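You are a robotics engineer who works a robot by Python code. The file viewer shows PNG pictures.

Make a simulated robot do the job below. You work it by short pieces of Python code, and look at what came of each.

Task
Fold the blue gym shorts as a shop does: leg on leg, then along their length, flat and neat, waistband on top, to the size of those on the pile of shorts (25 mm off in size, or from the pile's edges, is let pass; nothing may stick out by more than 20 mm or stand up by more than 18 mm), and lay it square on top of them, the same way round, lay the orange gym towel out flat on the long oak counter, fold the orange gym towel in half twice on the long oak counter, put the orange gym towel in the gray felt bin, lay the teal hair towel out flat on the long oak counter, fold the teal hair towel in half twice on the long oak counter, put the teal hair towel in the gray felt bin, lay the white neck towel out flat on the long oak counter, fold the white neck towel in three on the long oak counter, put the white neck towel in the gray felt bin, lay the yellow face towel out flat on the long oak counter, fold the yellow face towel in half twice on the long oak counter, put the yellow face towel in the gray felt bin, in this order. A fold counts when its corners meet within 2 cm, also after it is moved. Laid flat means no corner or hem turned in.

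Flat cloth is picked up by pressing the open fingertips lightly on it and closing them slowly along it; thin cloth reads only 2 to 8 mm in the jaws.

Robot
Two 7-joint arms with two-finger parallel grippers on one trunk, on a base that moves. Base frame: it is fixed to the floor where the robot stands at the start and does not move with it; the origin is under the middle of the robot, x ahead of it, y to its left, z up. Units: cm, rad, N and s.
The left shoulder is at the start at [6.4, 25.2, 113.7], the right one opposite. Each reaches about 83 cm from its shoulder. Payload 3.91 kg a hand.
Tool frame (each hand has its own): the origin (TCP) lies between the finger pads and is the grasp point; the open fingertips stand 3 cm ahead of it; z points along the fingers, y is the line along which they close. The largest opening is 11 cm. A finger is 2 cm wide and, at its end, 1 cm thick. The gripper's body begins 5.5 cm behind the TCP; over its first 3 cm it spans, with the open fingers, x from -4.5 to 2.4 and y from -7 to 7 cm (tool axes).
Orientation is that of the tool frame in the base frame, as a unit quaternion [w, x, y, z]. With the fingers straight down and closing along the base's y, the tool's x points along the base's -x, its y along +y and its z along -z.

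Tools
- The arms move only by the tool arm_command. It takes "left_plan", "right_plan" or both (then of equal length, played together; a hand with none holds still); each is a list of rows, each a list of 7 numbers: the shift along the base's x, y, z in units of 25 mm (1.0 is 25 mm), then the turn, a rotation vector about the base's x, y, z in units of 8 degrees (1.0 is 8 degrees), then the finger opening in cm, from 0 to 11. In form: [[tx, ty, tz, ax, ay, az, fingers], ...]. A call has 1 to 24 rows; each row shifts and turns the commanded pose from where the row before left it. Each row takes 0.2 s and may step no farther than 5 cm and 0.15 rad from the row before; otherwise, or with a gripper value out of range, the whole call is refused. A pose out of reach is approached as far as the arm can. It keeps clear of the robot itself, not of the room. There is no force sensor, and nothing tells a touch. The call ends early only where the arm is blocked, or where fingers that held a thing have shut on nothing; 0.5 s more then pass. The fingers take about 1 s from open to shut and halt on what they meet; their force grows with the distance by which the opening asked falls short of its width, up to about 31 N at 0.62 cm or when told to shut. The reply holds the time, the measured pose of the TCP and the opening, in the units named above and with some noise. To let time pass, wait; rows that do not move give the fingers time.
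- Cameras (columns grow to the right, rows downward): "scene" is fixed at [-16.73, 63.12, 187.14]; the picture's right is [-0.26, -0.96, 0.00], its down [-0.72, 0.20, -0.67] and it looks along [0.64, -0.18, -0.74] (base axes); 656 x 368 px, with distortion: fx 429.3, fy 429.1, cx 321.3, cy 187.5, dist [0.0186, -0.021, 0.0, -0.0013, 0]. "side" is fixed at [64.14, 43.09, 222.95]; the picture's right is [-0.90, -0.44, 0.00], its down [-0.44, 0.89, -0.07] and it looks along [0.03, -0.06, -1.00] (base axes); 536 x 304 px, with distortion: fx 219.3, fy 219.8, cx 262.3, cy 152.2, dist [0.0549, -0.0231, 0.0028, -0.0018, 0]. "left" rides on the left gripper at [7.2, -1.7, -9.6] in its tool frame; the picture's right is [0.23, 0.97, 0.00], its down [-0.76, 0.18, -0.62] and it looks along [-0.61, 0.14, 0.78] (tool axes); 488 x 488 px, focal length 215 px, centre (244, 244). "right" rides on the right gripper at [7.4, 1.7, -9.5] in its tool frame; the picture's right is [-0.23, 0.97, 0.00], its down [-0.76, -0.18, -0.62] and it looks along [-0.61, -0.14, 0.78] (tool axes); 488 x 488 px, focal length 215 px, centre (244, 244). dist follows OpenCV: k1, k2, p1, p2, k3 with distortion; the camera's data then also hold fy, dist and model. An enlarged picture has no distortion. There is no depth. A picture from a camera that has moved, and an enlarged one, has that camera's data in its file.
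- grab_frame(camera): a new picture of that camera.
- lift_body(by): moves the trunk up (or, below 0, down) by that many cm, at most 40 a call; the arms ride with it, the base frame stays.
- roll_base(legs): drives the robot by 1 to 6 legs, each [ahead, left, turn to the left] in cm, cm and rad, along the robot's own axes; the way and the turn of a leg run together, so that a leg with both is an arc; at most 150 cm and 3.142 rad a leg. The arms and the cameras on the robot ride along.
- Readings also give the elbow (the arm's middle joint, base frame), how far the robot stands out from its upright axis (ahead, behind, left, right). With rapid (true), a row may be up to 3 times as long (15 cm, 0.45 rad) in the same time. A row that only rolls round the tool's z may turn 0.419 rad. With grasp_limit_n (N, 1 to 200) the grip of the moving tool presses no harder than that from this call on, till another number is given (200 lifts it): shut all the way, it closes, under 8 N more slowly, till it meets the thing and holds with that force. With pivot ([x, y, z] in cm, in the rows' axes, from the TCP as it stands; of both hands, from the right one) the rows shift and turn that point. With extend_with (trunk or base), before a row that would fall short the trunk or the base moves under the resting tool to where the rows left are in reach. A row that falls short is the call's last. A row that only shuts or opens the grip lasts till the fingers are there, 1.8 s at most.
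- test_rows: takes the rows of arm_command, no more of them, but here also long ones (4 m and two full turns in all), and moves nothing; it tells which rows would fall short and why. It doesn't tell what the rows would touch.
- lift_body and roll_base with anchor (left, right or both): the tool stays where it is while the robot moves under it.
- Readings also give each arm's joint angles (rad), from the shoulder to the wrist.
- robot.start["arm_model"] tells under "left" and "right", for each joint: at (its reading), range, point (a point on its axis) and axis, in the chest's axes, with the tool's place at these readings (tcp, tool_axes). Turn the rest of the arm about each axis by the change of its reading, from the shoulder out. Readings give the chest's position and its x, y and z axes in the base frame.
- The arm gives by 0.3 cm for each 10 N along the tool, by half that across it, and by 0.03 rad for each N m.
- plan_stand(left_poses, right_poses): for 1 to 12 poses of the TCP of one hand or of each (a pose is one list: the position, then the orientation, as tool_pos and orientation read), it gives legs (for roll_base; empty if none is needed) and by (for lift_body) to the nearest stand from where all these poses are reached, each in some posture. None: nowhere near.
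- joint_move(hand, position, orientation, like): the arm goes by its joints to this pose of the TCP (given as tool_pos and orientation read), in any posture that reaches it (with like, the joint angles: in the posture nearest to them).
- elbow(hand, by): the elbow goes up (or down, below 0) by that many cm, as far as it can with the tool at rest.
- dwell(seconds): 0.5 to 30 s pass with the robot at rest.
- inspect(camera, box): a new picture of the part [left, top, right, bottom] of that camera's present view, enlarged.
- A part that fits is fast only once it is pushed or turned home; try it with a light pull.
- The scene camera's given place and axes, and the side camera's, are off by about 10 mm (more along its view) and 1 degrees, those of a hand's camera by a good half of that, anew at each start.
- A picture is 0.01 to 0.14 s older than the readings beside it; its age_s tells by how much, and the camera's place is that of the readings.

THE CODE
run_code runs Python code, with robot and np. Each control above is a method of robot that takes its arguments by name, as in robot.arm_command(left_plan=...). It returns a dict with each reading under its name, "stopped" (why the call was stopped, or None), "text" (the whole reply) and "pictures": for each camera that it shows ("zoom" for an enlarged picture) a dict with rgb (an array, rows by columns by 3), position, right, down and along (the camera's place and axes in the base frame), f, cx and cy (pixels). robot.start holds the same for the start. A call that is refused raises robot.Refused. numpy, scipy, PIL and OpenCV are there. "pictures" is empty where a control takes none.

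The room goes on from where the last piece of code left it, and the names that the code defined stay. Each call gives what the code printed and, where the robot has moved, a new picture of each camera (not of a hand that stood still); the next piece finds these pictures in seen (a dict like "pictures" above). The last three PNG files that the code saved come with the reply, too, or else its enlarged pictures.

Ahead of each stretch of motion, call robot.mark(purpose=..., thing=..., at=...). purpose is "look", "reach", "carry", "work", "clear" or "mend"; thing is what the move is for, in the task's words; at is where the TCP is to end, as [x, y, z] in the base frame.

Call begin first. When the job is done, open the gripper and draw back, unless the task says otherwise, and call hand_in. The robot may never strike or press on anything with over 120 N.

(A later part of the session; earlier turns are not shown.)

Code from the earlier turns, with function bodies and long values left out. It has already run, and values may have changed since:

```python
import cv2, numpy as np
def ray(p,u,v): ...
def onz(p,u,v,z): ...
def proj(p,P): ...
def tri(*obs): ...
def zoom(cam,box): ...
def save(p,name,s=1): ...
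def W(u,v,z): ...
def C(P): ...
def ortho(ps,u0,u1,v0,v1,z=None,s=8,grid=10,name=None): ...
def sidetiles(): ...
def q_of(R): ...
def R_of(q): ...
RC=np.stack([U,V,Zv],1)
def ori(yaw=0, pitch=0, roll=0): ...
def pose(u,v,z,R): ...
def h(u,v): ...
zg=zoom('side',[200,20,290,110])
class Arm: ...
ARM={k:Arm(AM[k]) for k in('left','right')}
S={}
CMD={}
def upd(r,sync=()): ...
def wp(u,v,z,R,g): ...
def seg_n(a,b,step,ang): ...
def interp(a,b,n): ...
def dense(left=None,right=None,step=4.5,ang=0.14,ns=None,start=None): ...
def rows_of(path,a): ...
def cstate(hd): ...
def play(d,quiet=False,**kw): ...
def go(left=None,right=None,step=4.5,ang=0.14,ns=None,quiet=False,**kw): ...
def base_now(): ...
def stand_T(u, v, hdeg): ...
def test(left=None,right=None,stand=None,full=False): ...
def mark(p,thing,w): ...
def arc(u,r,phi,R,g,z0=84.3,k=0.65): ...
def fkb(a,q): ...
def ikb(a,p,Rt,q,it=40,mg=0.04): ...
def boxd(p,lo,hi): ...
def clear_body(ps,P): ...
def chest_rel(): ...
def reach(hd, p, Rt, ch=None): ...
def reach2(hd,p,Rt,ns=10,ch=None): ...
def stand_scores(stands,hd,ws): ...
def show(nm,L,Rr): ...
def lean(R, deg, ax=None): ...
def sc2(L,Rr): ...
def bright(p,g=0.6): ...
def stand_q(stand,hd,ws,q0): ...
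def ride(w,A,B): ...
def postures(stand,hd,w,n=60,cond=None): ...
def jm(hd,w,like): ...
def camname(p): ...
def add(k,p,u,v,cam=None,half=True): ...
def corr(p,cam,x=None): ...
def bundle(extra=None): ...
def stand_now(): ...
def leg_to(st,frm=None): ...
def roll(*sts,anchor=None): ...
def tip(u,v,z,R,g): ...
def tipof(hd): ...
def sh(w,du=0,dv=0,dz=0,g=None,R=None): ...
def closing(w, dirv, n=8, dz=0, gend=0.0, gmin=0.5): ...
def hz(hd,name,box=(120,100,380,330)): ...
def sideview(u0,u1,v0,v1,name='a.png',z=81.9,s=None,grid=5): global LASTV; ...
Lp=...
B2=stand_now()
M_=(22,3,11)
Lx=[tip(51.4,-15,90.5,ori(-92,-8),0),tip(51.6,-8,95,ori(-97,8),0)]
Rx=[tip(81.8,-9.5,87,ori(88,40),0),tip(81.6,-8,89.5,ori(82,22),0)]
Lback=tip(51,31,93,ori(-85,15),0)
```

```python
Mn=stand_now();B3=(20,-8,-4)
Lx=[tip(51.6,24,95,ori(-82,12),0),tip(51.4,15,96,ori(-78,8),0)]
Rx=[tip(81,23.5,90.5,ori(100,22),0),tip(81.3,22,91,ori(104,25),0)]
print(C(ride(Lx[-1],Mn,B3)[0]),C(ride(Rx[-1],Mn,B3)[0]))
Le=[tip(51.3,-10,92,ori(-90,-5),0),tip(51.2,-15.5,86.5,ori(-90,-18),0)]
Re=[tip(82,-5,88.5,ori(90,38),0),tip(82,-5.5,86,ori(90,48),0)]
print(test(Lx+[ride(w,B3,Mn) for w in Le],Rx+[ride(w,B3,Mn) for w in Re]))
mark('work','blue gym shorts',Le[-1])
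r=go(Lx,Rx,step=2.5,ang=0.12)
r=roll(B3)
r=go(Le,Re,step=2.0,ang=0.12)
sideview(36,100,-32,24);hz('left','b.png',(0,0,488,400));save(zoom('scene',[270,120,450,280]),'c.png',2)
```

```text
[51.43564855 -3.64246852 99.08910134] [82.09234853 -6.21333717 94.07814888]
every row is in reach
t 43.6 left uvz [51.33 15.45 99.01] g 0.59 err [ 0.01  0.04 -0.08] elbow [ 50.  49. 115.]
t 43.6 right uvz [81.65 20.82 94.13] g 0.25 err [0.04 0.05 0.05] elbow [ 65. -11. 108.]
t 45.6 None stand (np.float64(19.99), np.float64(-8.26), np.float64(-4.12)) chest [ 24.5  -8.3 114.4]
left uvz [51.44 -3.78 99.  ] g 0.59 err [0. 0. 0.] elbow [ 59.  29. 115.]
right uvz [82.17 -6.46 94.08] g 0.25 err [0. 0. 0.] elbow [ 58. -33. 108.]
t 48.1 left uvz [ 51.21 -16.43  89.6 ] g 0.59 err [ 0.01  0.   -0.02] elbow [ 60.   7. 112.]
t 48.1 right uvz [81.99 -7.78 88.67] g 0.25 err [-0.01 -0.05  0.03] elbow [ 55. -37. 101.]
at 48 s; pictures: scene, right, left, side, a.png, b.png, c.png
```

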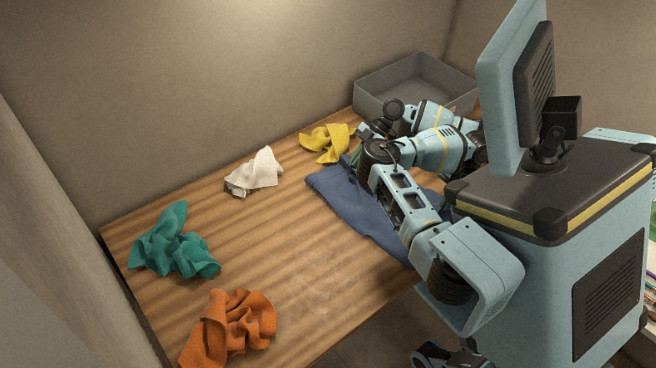

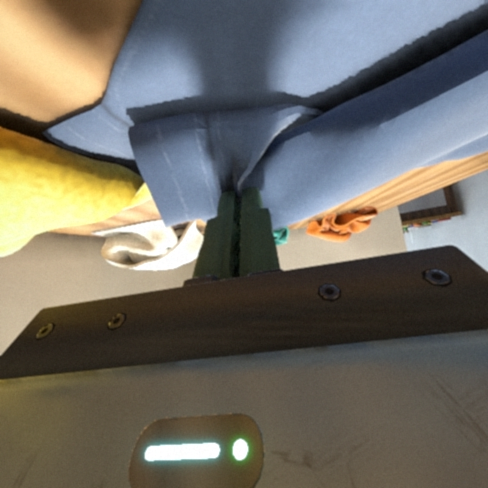

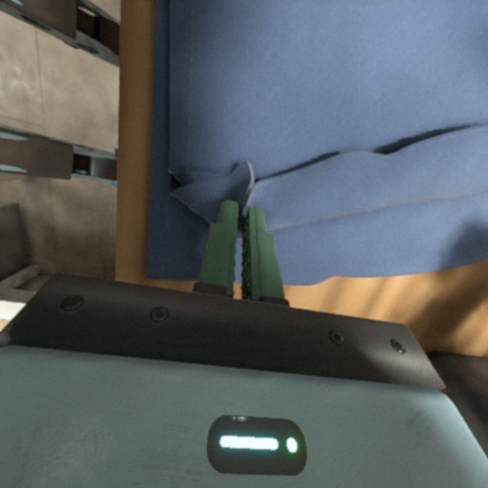

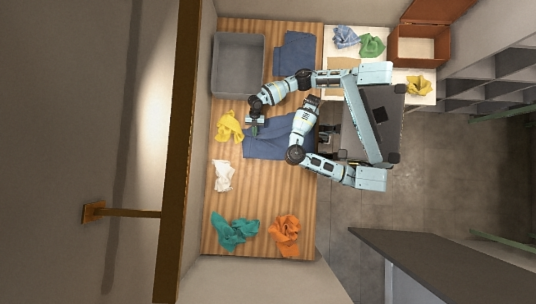

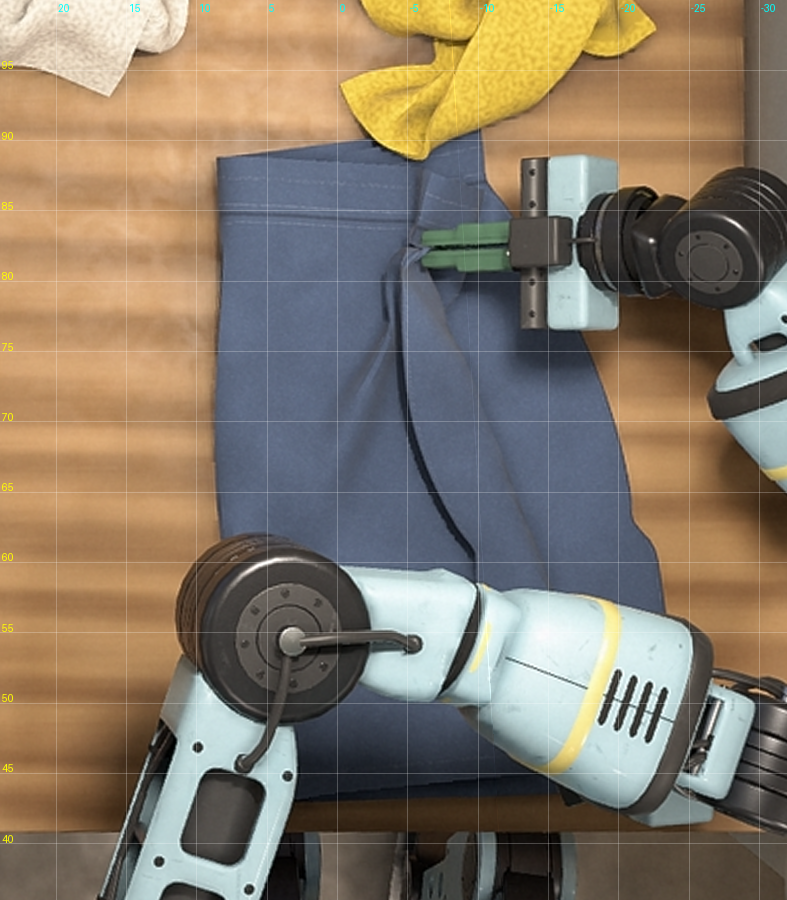

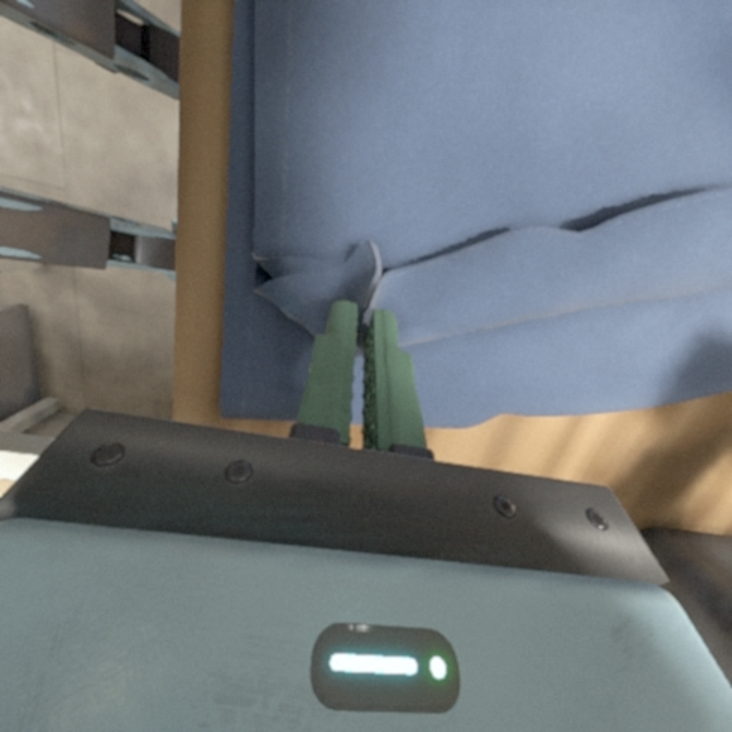

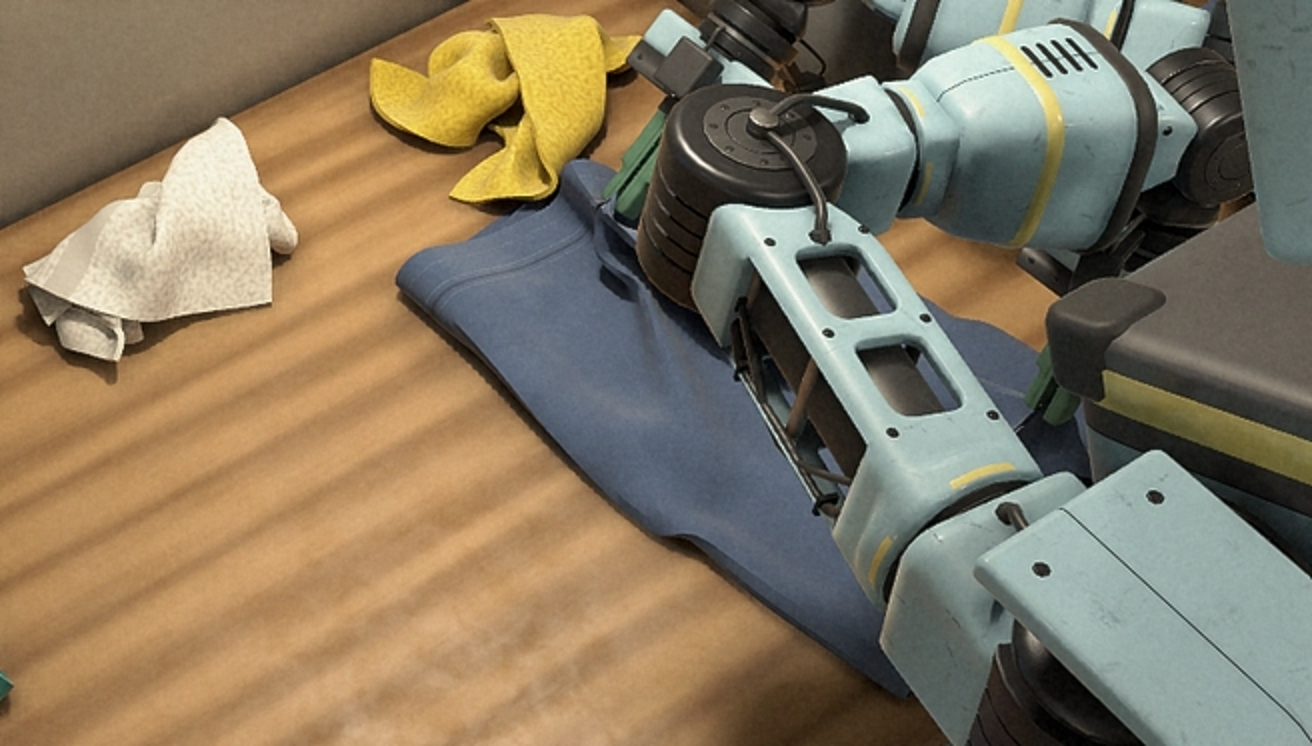

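```python
Lf=tip(51.0,-18.0,84.2,ori(-90,-22),0);Rf=tip(82,-6.3,84.0,ori(90,48),0)
print(test([Lf],[Rf]))
r=go([Lf],[Rf],step=1.0,ang=0.05)
Lo=sh(Lf,du=-2.5,dv=-0.5,dz=-0.5,g=6);Ro=sh(Rf,du=2.5,dv=-0.5,dz=-0.5,g=6)
Lu=[Lo,tip(48.5,-21,86,ori(-90,-15),6),tip(49,-18,92,ori(-90,0),6)]
Ru=[Ro,tip(84.5,-12,85.5,ori(90,48),6),tip(82,-19,92,ori(90,35),6)]
print(test(Lu,Ru))
mark('clear','blue gym shorts',Lu[-1])
r=go(Lu,Ru,step=[0.7,2,3],ang=0.12)
sideview(36,100,-32,24);hz('left','b.png',(0,0,488,400));hz('right','c.png',(0,0,488,400));
```

```text
every row is in reach
t 49.5 left uvz [ 51.06 -19.02  87.28] g 0.59 err [ 0.06  0.1  -0.02] elbow [ 59.   3. 111.]
t 49.5 right uvz [82.01 -8.55 86.69] g 0.25 err [ 0.01 -0.02  0.05] elbow [ 55. -37. 100.]
every row is in reach
STOPPED None time: 51.1
left_tool_pos: [53.29, 1.35, 87.04]
left_orientation: [-0.16, 0.543, 0.818, 0.103]
left_gripper_width: 4.52
left_joint angles: [1.983, -0.281, -1.791, 1.588, 1.656, -1.724, 0.377]
left_elbow: [52.62, 24.79, 110.99]
left hand out of reach, approached as far as the arm can: row 3 (row 3: the arm would meet the other arm; short by 0.5 cm and 0.0 rad)
right_tool_pos: [80.86, 24.24, 86.3]
right_orientation: [-0.223, 0.762, -0.504, -0.34]
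right_gripper_width: 4.45
right_joint angles: [1.614, 0.045, -1.002, 0.702, 1.677, -1.23, -1.257]
right_elbow: [64.69, -10.49, 101.21]
left joints allow a turn about the tool's z of: [3.316, -0.349]
right joints allow a turn about the tool's z of: [4.189, -1.047]
trunk travel left (down, up): [-39.9, 11.6]
robot x, y, heading: [21.63, 0.12, 0.326]
stands out: [70.0, 29.0, 32.0, 32.0]
chest position: [25.76, 1.79, 114.38]
chest axes: [[0.8438, 0.2876, -0.453], [-0.3226, 0.9465, 0.0], [0.4288, 0.1462, 0.8915]]
Traceback (most recent call last):
  File "code32", line 10, in <module>
    r=go(Lu,Ru,step=[0.7,2,3],ang=0.12)
  File "code9", line 46, in go
    def go(left=None,right=None,step=4.5,ang=0.14,ns=None,quiet=False,**kw): return play(dense(left,right,step,ang,ns),quiet,**kw)
                                                                                    ~~~~^^^^^^^^^^^^^^^^^^^^^^^^^^^^^^^^^^^^^^^^^^
  File "code9", line 42, in play
    print('STOPPED',r['stopped'],r['text']); upd(r,tuple(d)); raise RuntimeError('stopped')
                                                              ^^^^^^^^^^^^^^^^^^^^^^^^^^^^^
RuntimeError: stopped
at 51 s; pictures: scene, right, left, side
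```

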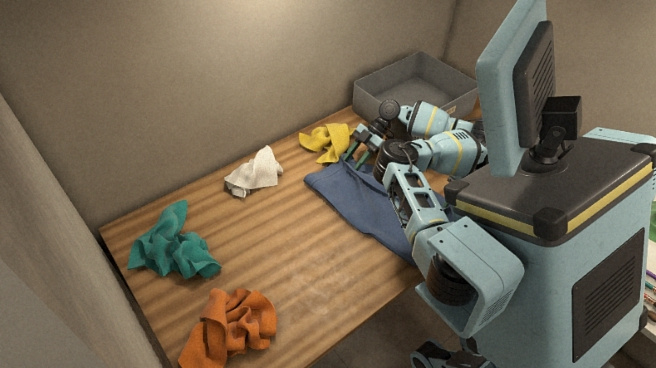

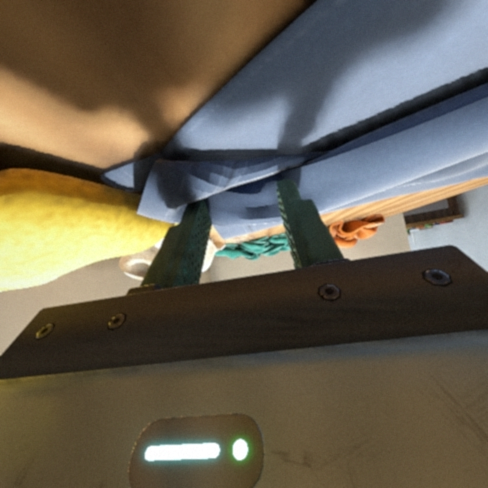

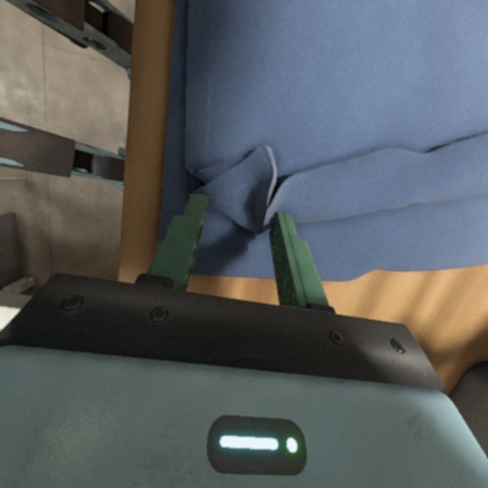

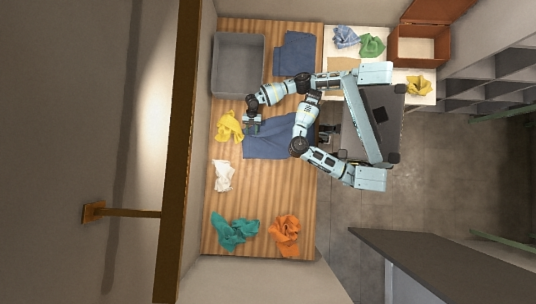

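```python
CMD['left'][2]=4.5;CMD['right'][2]=4.5
sideview(36,100,-32,24);hz('left','b.png',(130,80,390,300));hz('right','c.png',(80,80,380,300));
```

```text
at 51 s; pictures: a.png, b.png, c.png
```

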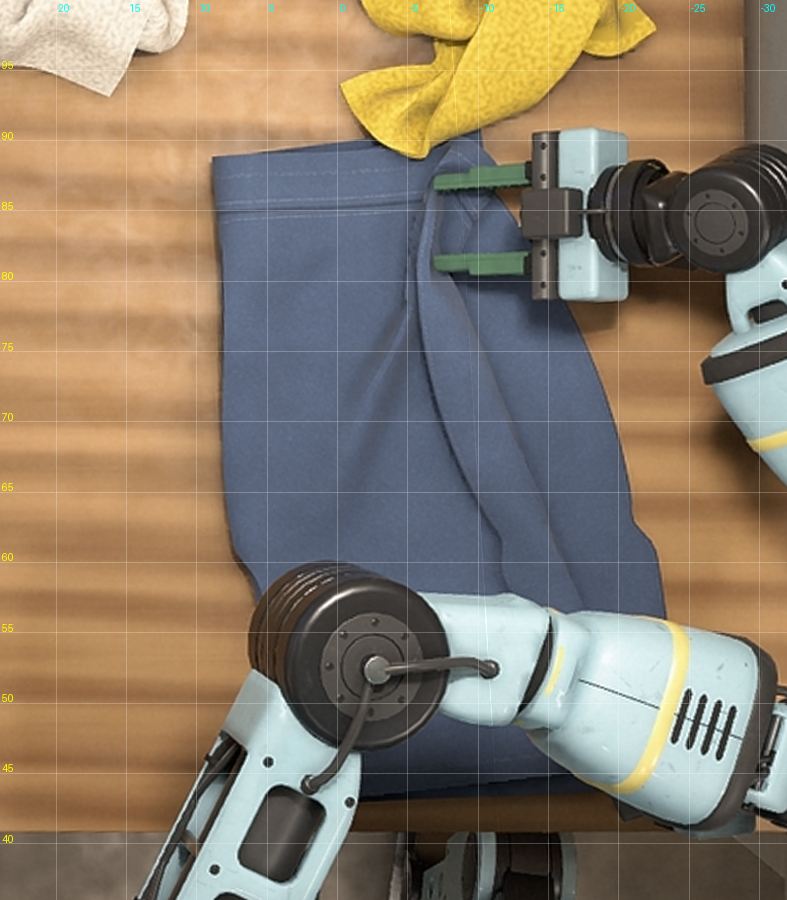

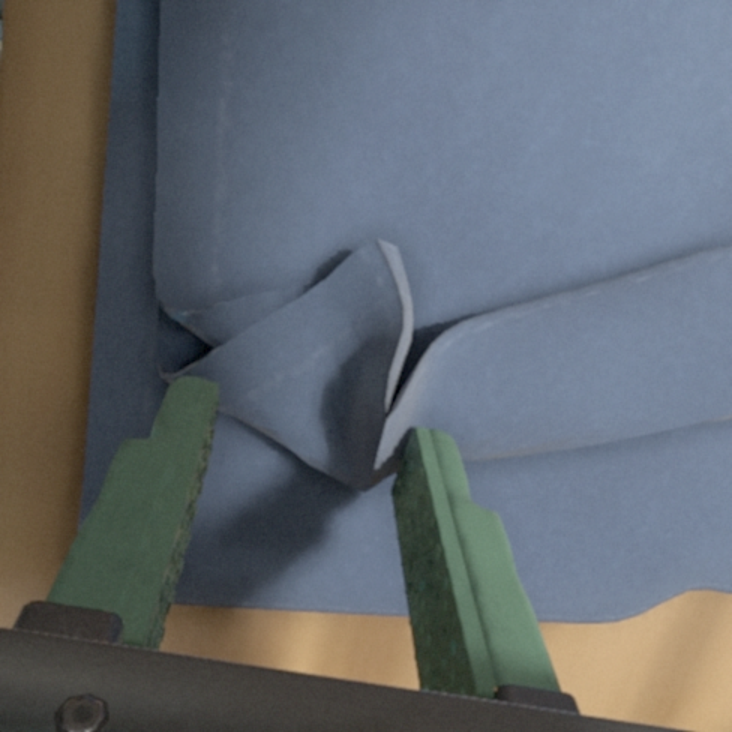

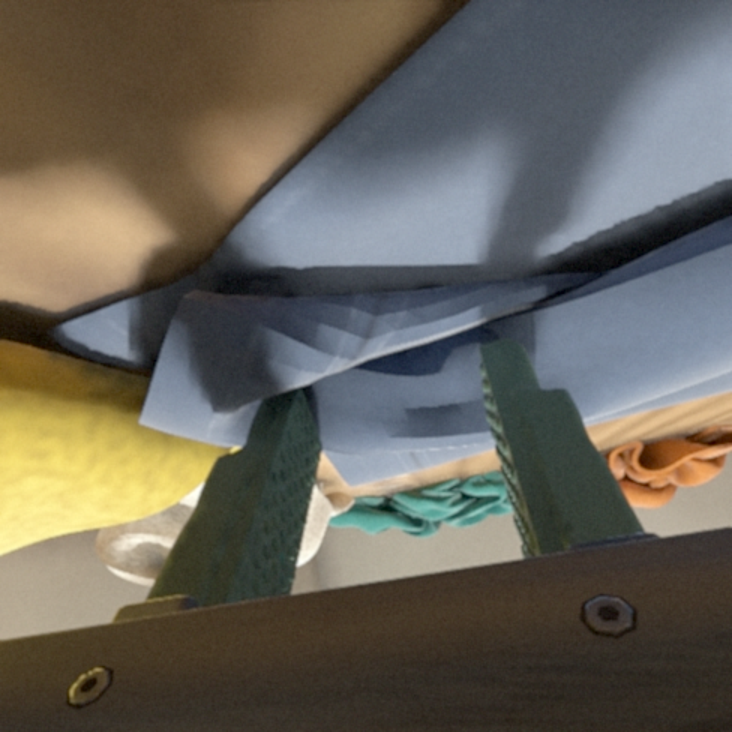

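```python
Ru=[tip(84.2,-12,85.5,ori(90,48),4.5),tip(82,-19,91,ori(90,35),4.5)]
print(test(None,Ru))
mark('clear','blue gym shorts',Ru[-1])
r=go(None,Ru,step=[2,3],ang=0.12)
sideview(36,100,-32,24);hz('left','b.png',(100,50,488,330));hz('right','c.png',(0,0,488,330));
```

```text
every row is in reach
t 53.7 right uvz [ 81.97 -20.67  93.96] g 4.46 err [-0.03  0.05  0.02] elbow [ 55. -45. 105.]
at 54 s; pictures: scene, right, side, a.png, b.png, c.png
```

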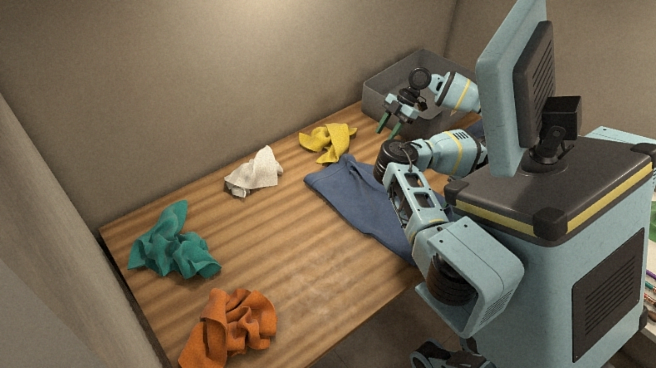

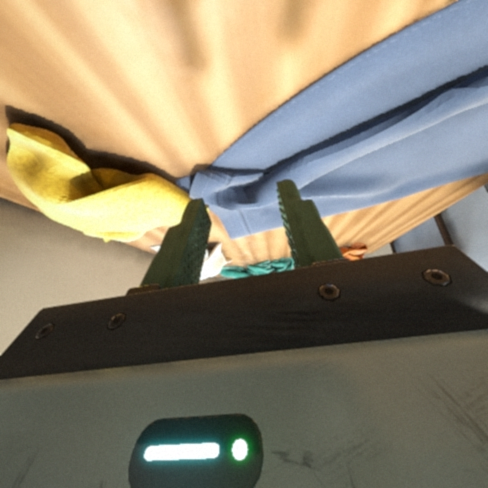

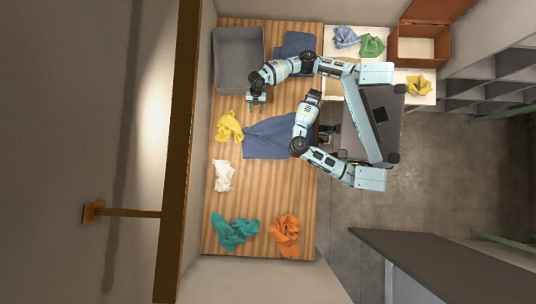

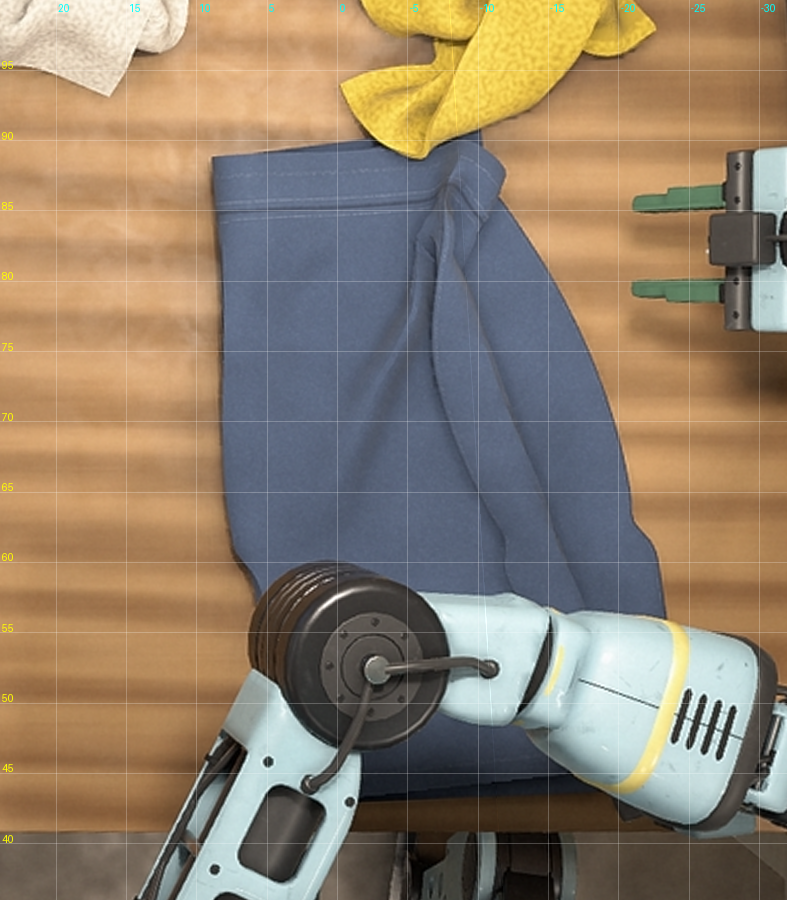

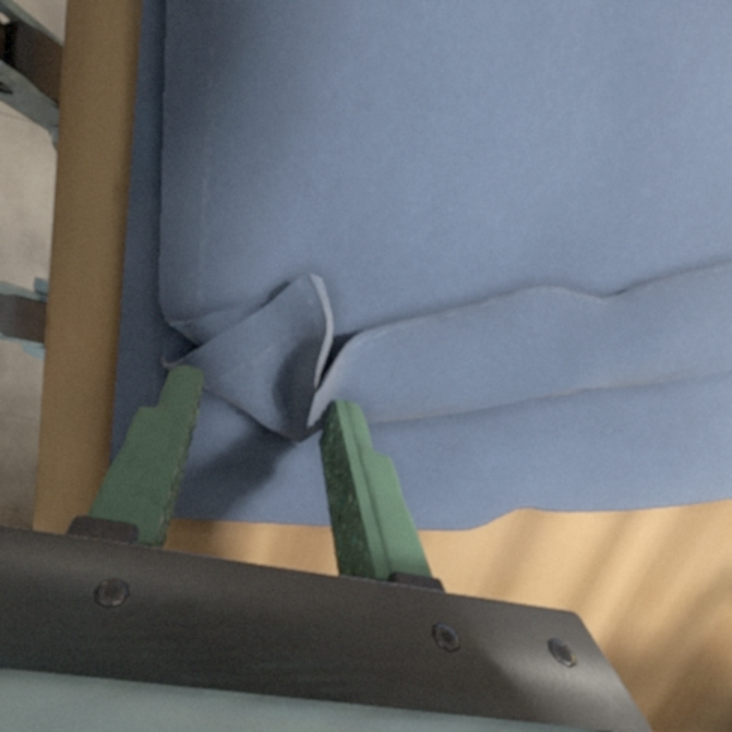

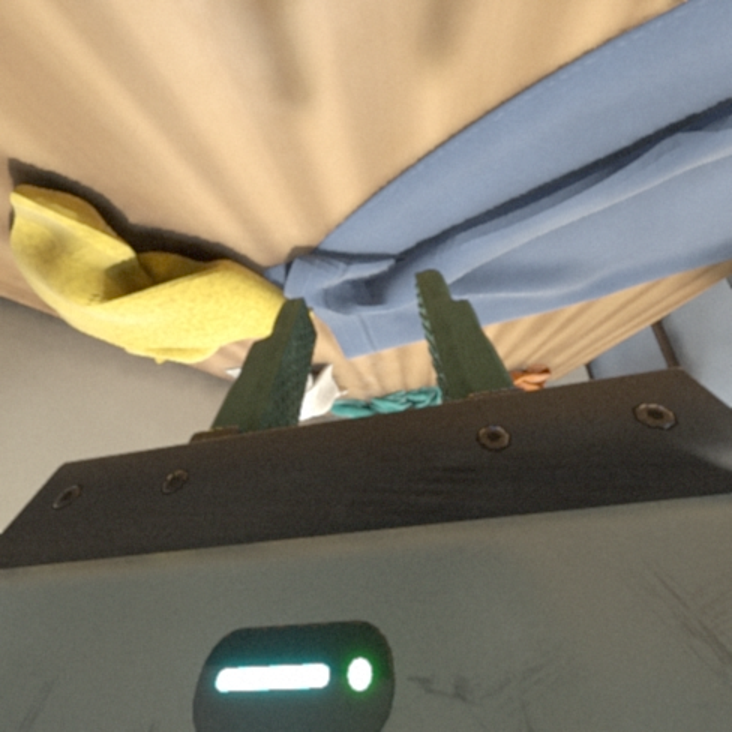

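```python
sideview(70,118,-85,-15,z=94.3,name='a.png',s=14);save(zoom('scene',[340,30,500,160]),'b.png',2)
ortho([corr(zg,'side')],70,118,-85,-15,z=94.3,s=14,grid=5,name='c.png');
```

```text
at 54 s; pictures: a.png, b.png, c.png
```

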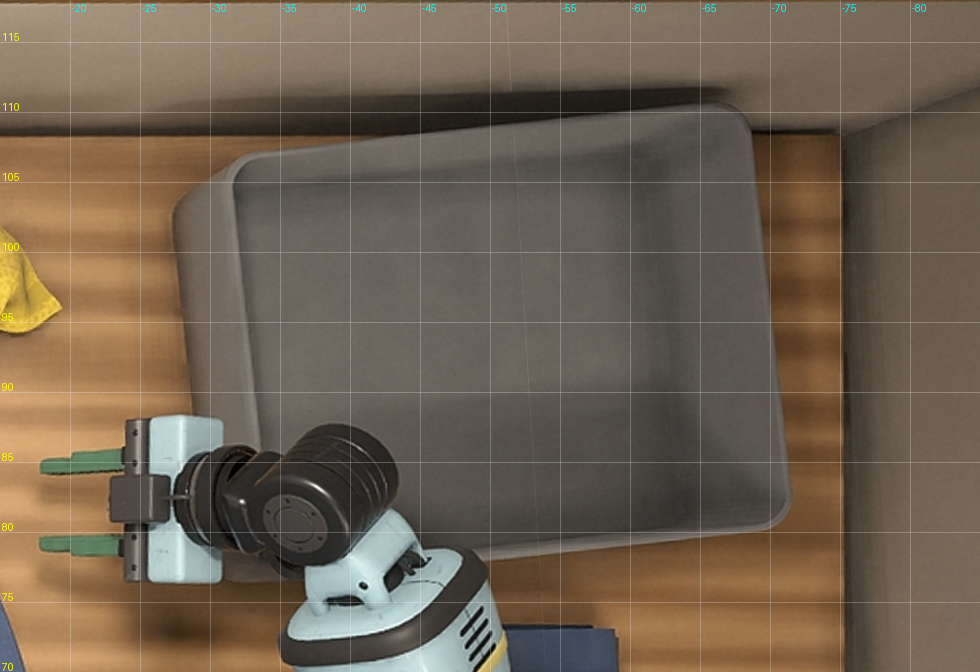

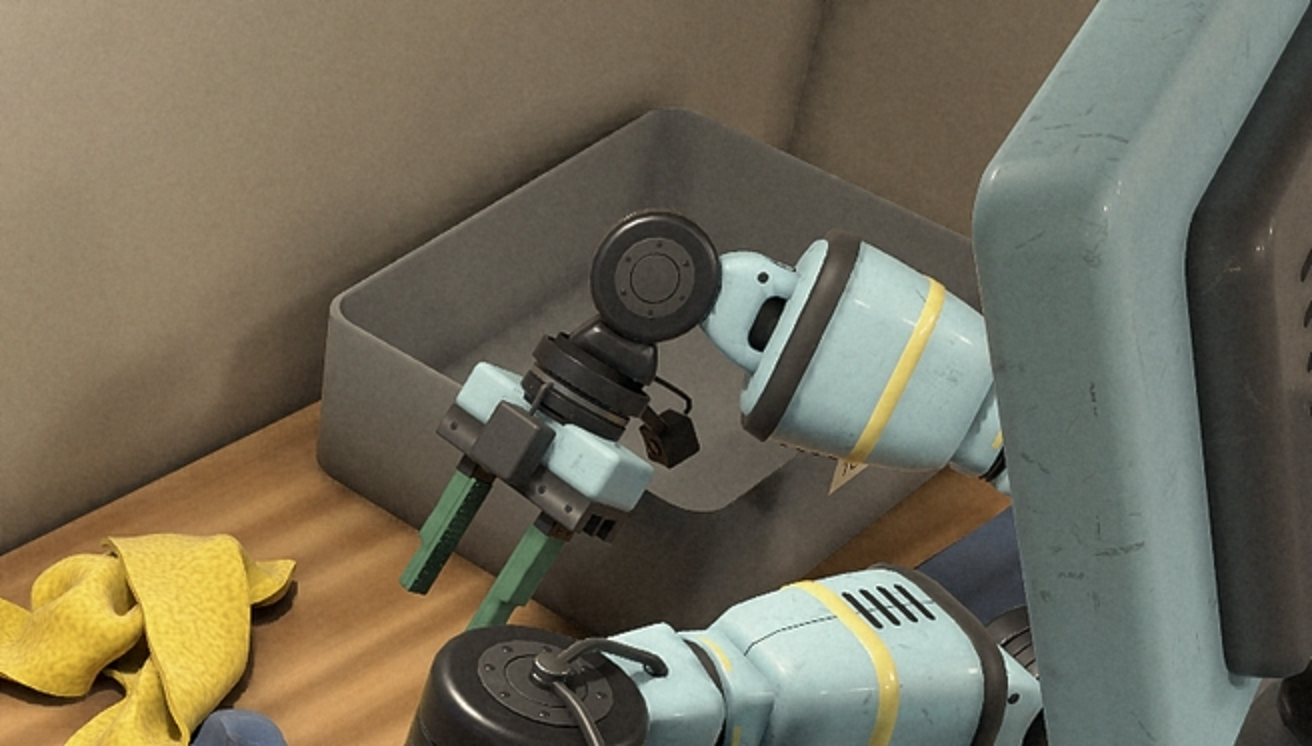

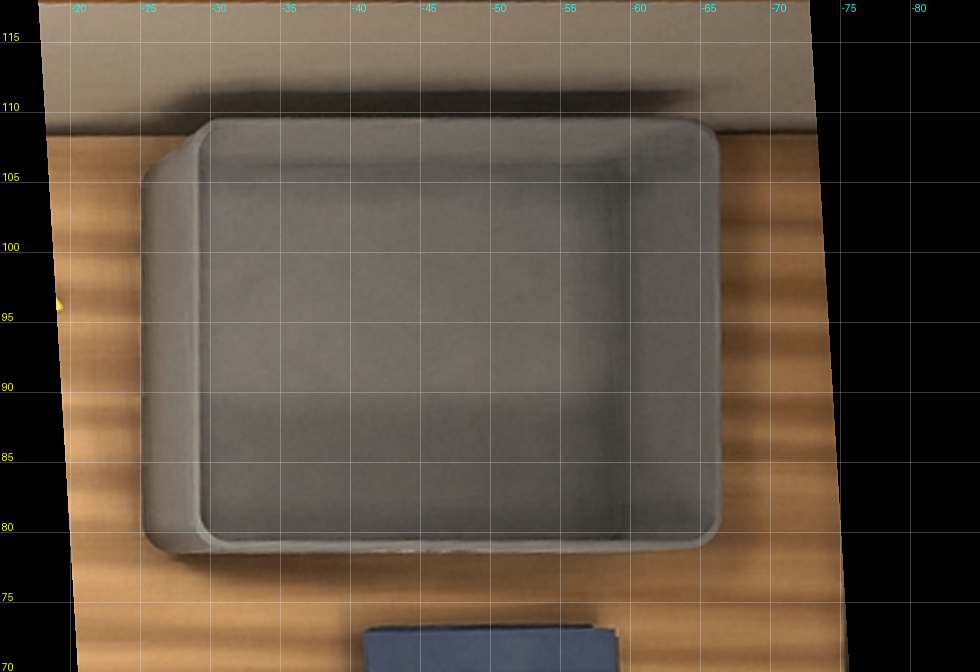

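```python
BIN=dict(u=93.4,v=-51.3,a=6.5,hu=15.5,hv=18.6,top=94.4)
def hand_spheres(hd,w):
    g=w[2];s=-1 if hd=='left' else 1
    L=[((x,y*(g/2+.5),z),.55,'finger') for x in(-.35,.35) for y in(-1,1) for z in(2.4,1,-.5)]+[((0,y*(g/2+.8),z),1.1,'finger') for y in(-1,1) for z in(-2,-4)]
    L+=[((x,y,z),1.0,'body') for x in(-1.5,1.5) for y in(-6,-3,0,3,6) for z in(-6.5,-8.5,-11)]+[((-3.5,y,z),1.0,'body') for y in(-1.5,1.5) for z in(-6.5,-9)]
    L+=[((7.8,1.8*s,-10.4),2.7,'cam'),((0,0,-14),4.2,'flange'),((0,0,-19),6.0,'wrist')]
    return np.array([w[0]+w[1]@np.array(p) for p,_,_ in L]),np.array([r for _,r,_ in L]),[n for _,_,n in L]
def obst(P):
    c=P@RC;u,v,z=c.T;d={}
    d['counter']=boxd(c,[40.6,-82,77],[111,69,81.4])-(z<81.4)*(u>40.6)*(81.4-z)
    d['back']=111.3-u;d['rwall']=v+82;d['lwall']=boxd(c,[32,69.3,0],[130,85,250])
    d['table']=boxd(c,[-25,-82,60],[38.5,-32,78.5]);d['pile']=boxd(c,[45,-77,81],[73,-45.5,83.5])
    a=np.radians(BIN['a']);bu=(u-BIN['u'])*np.cos(a)+(v-BIN['v'])*np.sin(a);bv=-(u-BIN['u'])*np.sin(a)+(v-BIN['v'])*np.cos(a)
    qx=np.abs(bu)-BIN['hu']+.3;qy=np.abs(bv)-BIN['hv']+.3
    dh=np.abs(np.hypot(np.maximum(qx,0),np.maximum(qy,0))+np.minimum(np.maximum(qx,qy),0))
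    d['bin']=np.hypot(dh,np.maximum(z-BIN['top']+.3,0))-.3
    return d
def clearance(d,stand=None,lim=2.0,pr=True):
    res={}
    pc=np.array(S['chest position']);Rc=np.array(S['chest axes']).T
    if stand:
        o=ride([pc,Rc,0],stand_now(),stand);pc,Rc=o[0],o[1]
    for hd,path in d.items():
        q=np.array(S[hd+'_joint angles'])
        for i,w in enumerate(path):
            P,r,nm=hand_spheres(hd,w)
            q,ep,er,ps=ARM[hd].ik((w[0]-pc)@Rc,Rc.T@w[1],q,it=15)
            el=Rc@ps[3]+pc;wr=w[0]-19*w[1][:,2]
            P=np.vstack([P,el,wr+(el-wr)*.35,wr+(el-wr)*.6]);r=np.r_[r,7,7,5.5];nm=nm+['elbow','forearm','forearm']
            for k,x in obst(P).items():
                x=x-r
                if k in('counter','pile'): x=np.where(np.array(nm)=='finger',99,x)
                j=x.argmin()
                if x[j]<res.get((hd,k),(lim,))[0]: res[(hd,k)]=(round(float(x[j]),1),nm[j],i)
    if pr and res: print('CLOSE',res)
    return res
def chk(left=None,right=None,stand=None,lim=2.0):
    t=test(left,right,stand)
    if not t.startswith('every'): print('REACH',t)
    c=clearance(dense(left,right,step=2.5),stand,lim)
    return t.startswith('every') and all(v[0]>0.3 for v in c.values())
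clearance({'right':[CMD['right']]})
Lp3=corr(zoom('left',[130,80,390,300]),'left')
ortho(Lp3,40,66,-28,-6,z=83.5,s=36,grid=2,name='a.png')
print(C(Lp3['position']),tipof('left'))
for z in(83,84,85): print(C(onz(Lp3,385/1.5,240/1.5,z)).round(1))
```

```text
CLOSE {('right', 'bin'): (1.1, 'cam', 0)}
[ 48.1580393  -16.19115176  98.92564797] [ 49.64 -18.29  83.94]
[ 50.4 -13.5  83. ]
[ 50.3 -13.7  84. ]
[ 50.1 -13.9  85. ]
at 54 s; pictures: a.png
```

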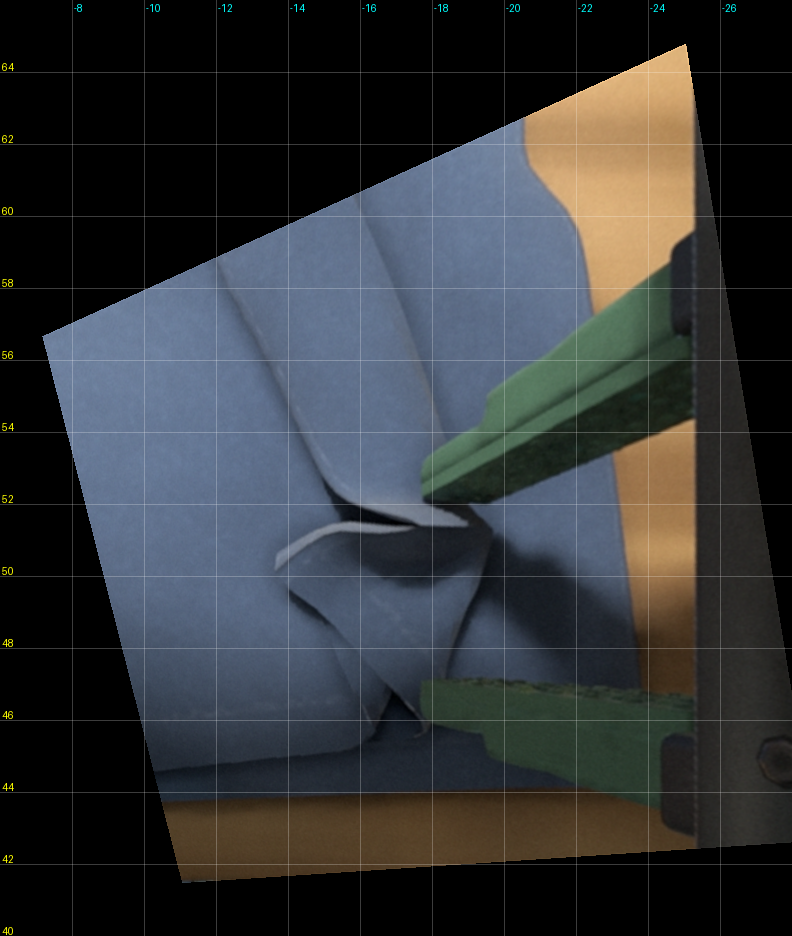

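```python
BIN.update(u=93.68,v=-51.5,a=6.5,hu=15.35,hv=18.65)
Rb=[tip(81,-23,97,ori(90,15),4.5),tip(77.6,-43.26,97,ori(96.5,0),4.5),tip(77.6,-43.26,91,ori(96.5,0),4.5)]
Lb=[tip(49.6,-17,88,ori(-90,-10),4.5),tip(49.7,-9.5,87,ori(-90,40),4.2),None]
chk(Lb,Rb)
mark('mend','gray felt bin',Rb[-1])
r=go(Lb,Rb,step=[3,4,2.5])
hz('right','c.png',(0,0,488,330));
Lp4=corr(zoom('left',[100,60,400,300]),'left');save(bright(Lp4,.7),'b.png',2)
```

```text
CLOSE {('right', 'bin'): (1.9, 'finger', 13)}
t 56.7 left uvz [49.68 -7.62 89.81] g 4.22 err [-0.02 -0.05 -0.03] elbow [ 55.  35. 105.]
t 56.7 right uvz [ 77.64 -43.19  93.99] g 4.46 err [ 0.04  0.07 -0.01] elbow [ 49. -55. 110.]
at 57 s; pictures: scene, right, left, side, c.png, b.png
```

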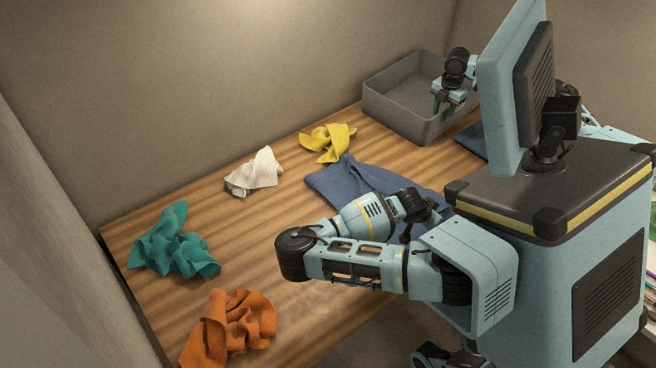

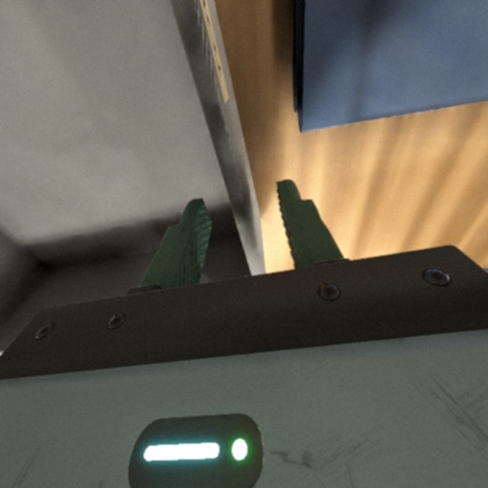

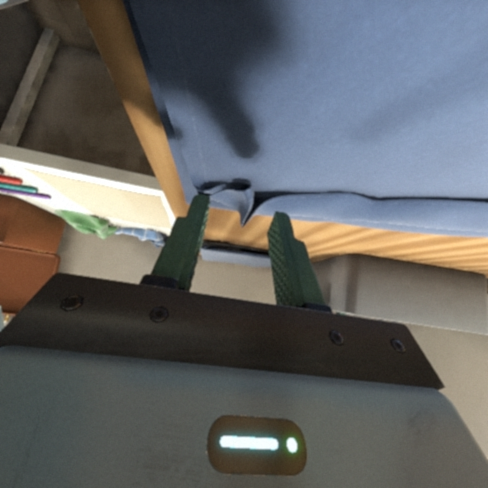

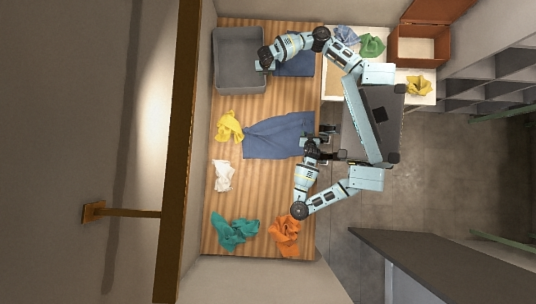

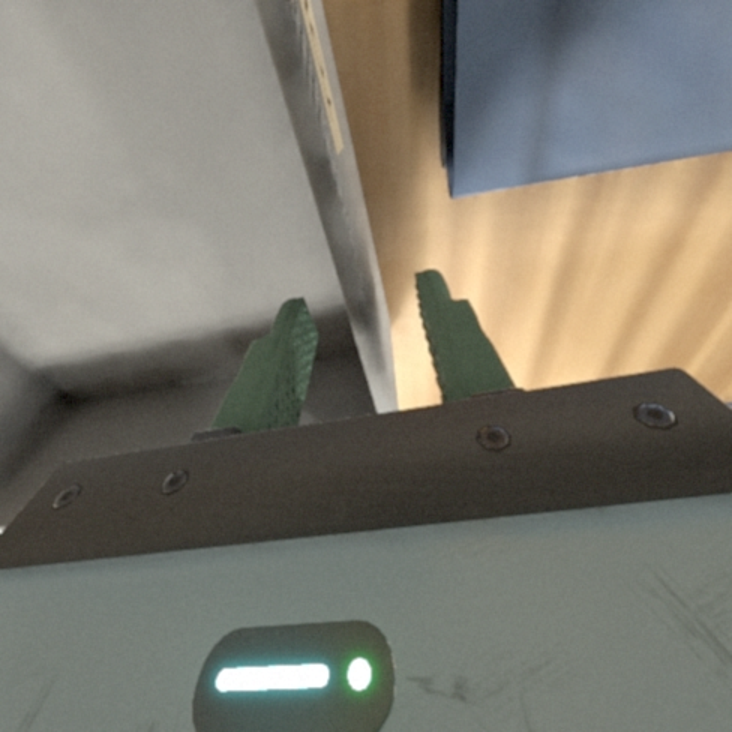

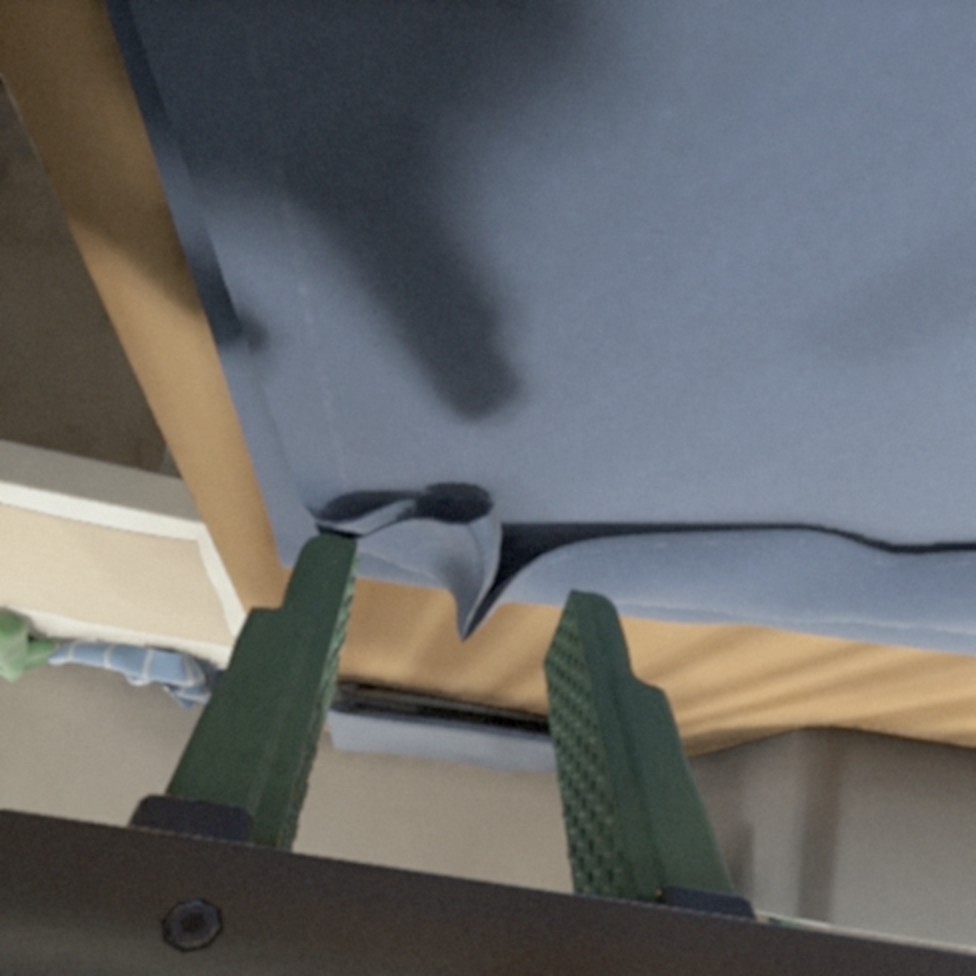

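```python
print('corner',C(tri((Lp3,385/1.5,240/1.5),(Lp4,*h(493,503)))[0]),'crest',C(tri((Lp3,378/1.5,468/1.5),(Lp4,*h(464,637)))[0]))
w0=sh(CMD['right'],g=0.0)
r=go(None,[w0],grasp_limit_n=14)
w1=tip(79.2,-37.75,91,ori(90,0),0)
mark('mend','gray felt bin',w1)
r=go(None,[w1],step=1.0)
r=go(None,[sh(w1,g=3.5),sh(w1,dz=6.5,g=4.0),tip(68,-30,97,ori(90,0),4.5)],step=[1,3,4],grasp_limit_n=200)
sideview(70,118,-85,-15,z=94.3,name='a.png',s=14);sideview(36,100,-32,24,name='b.png');
```

```text
corner [ 50.49224645 -13.5557349   83.1       ] crest [ 51.03171029 -18.6205329   85.61      ]
t 59.2 right uvz [ 77.61 -43.17  93.97] g 0.59 err [ 0.01  0.09 -0.03] elbow [ 49. -55. 110.]
t 61.2 right uvz [ 79.19 -37.74  93.96] g 0.59 err [-0.01  0.01 -0.04] elbow [ 52. -52. 109.]
t 64.3 right uvz [ 68.   -29.93 100.04] g 4.39 err [0.   0.07 0.04] elbow [ 51. -54. 112.]
at 64 s; pictures: scene, right, side, a.png, b.png
```

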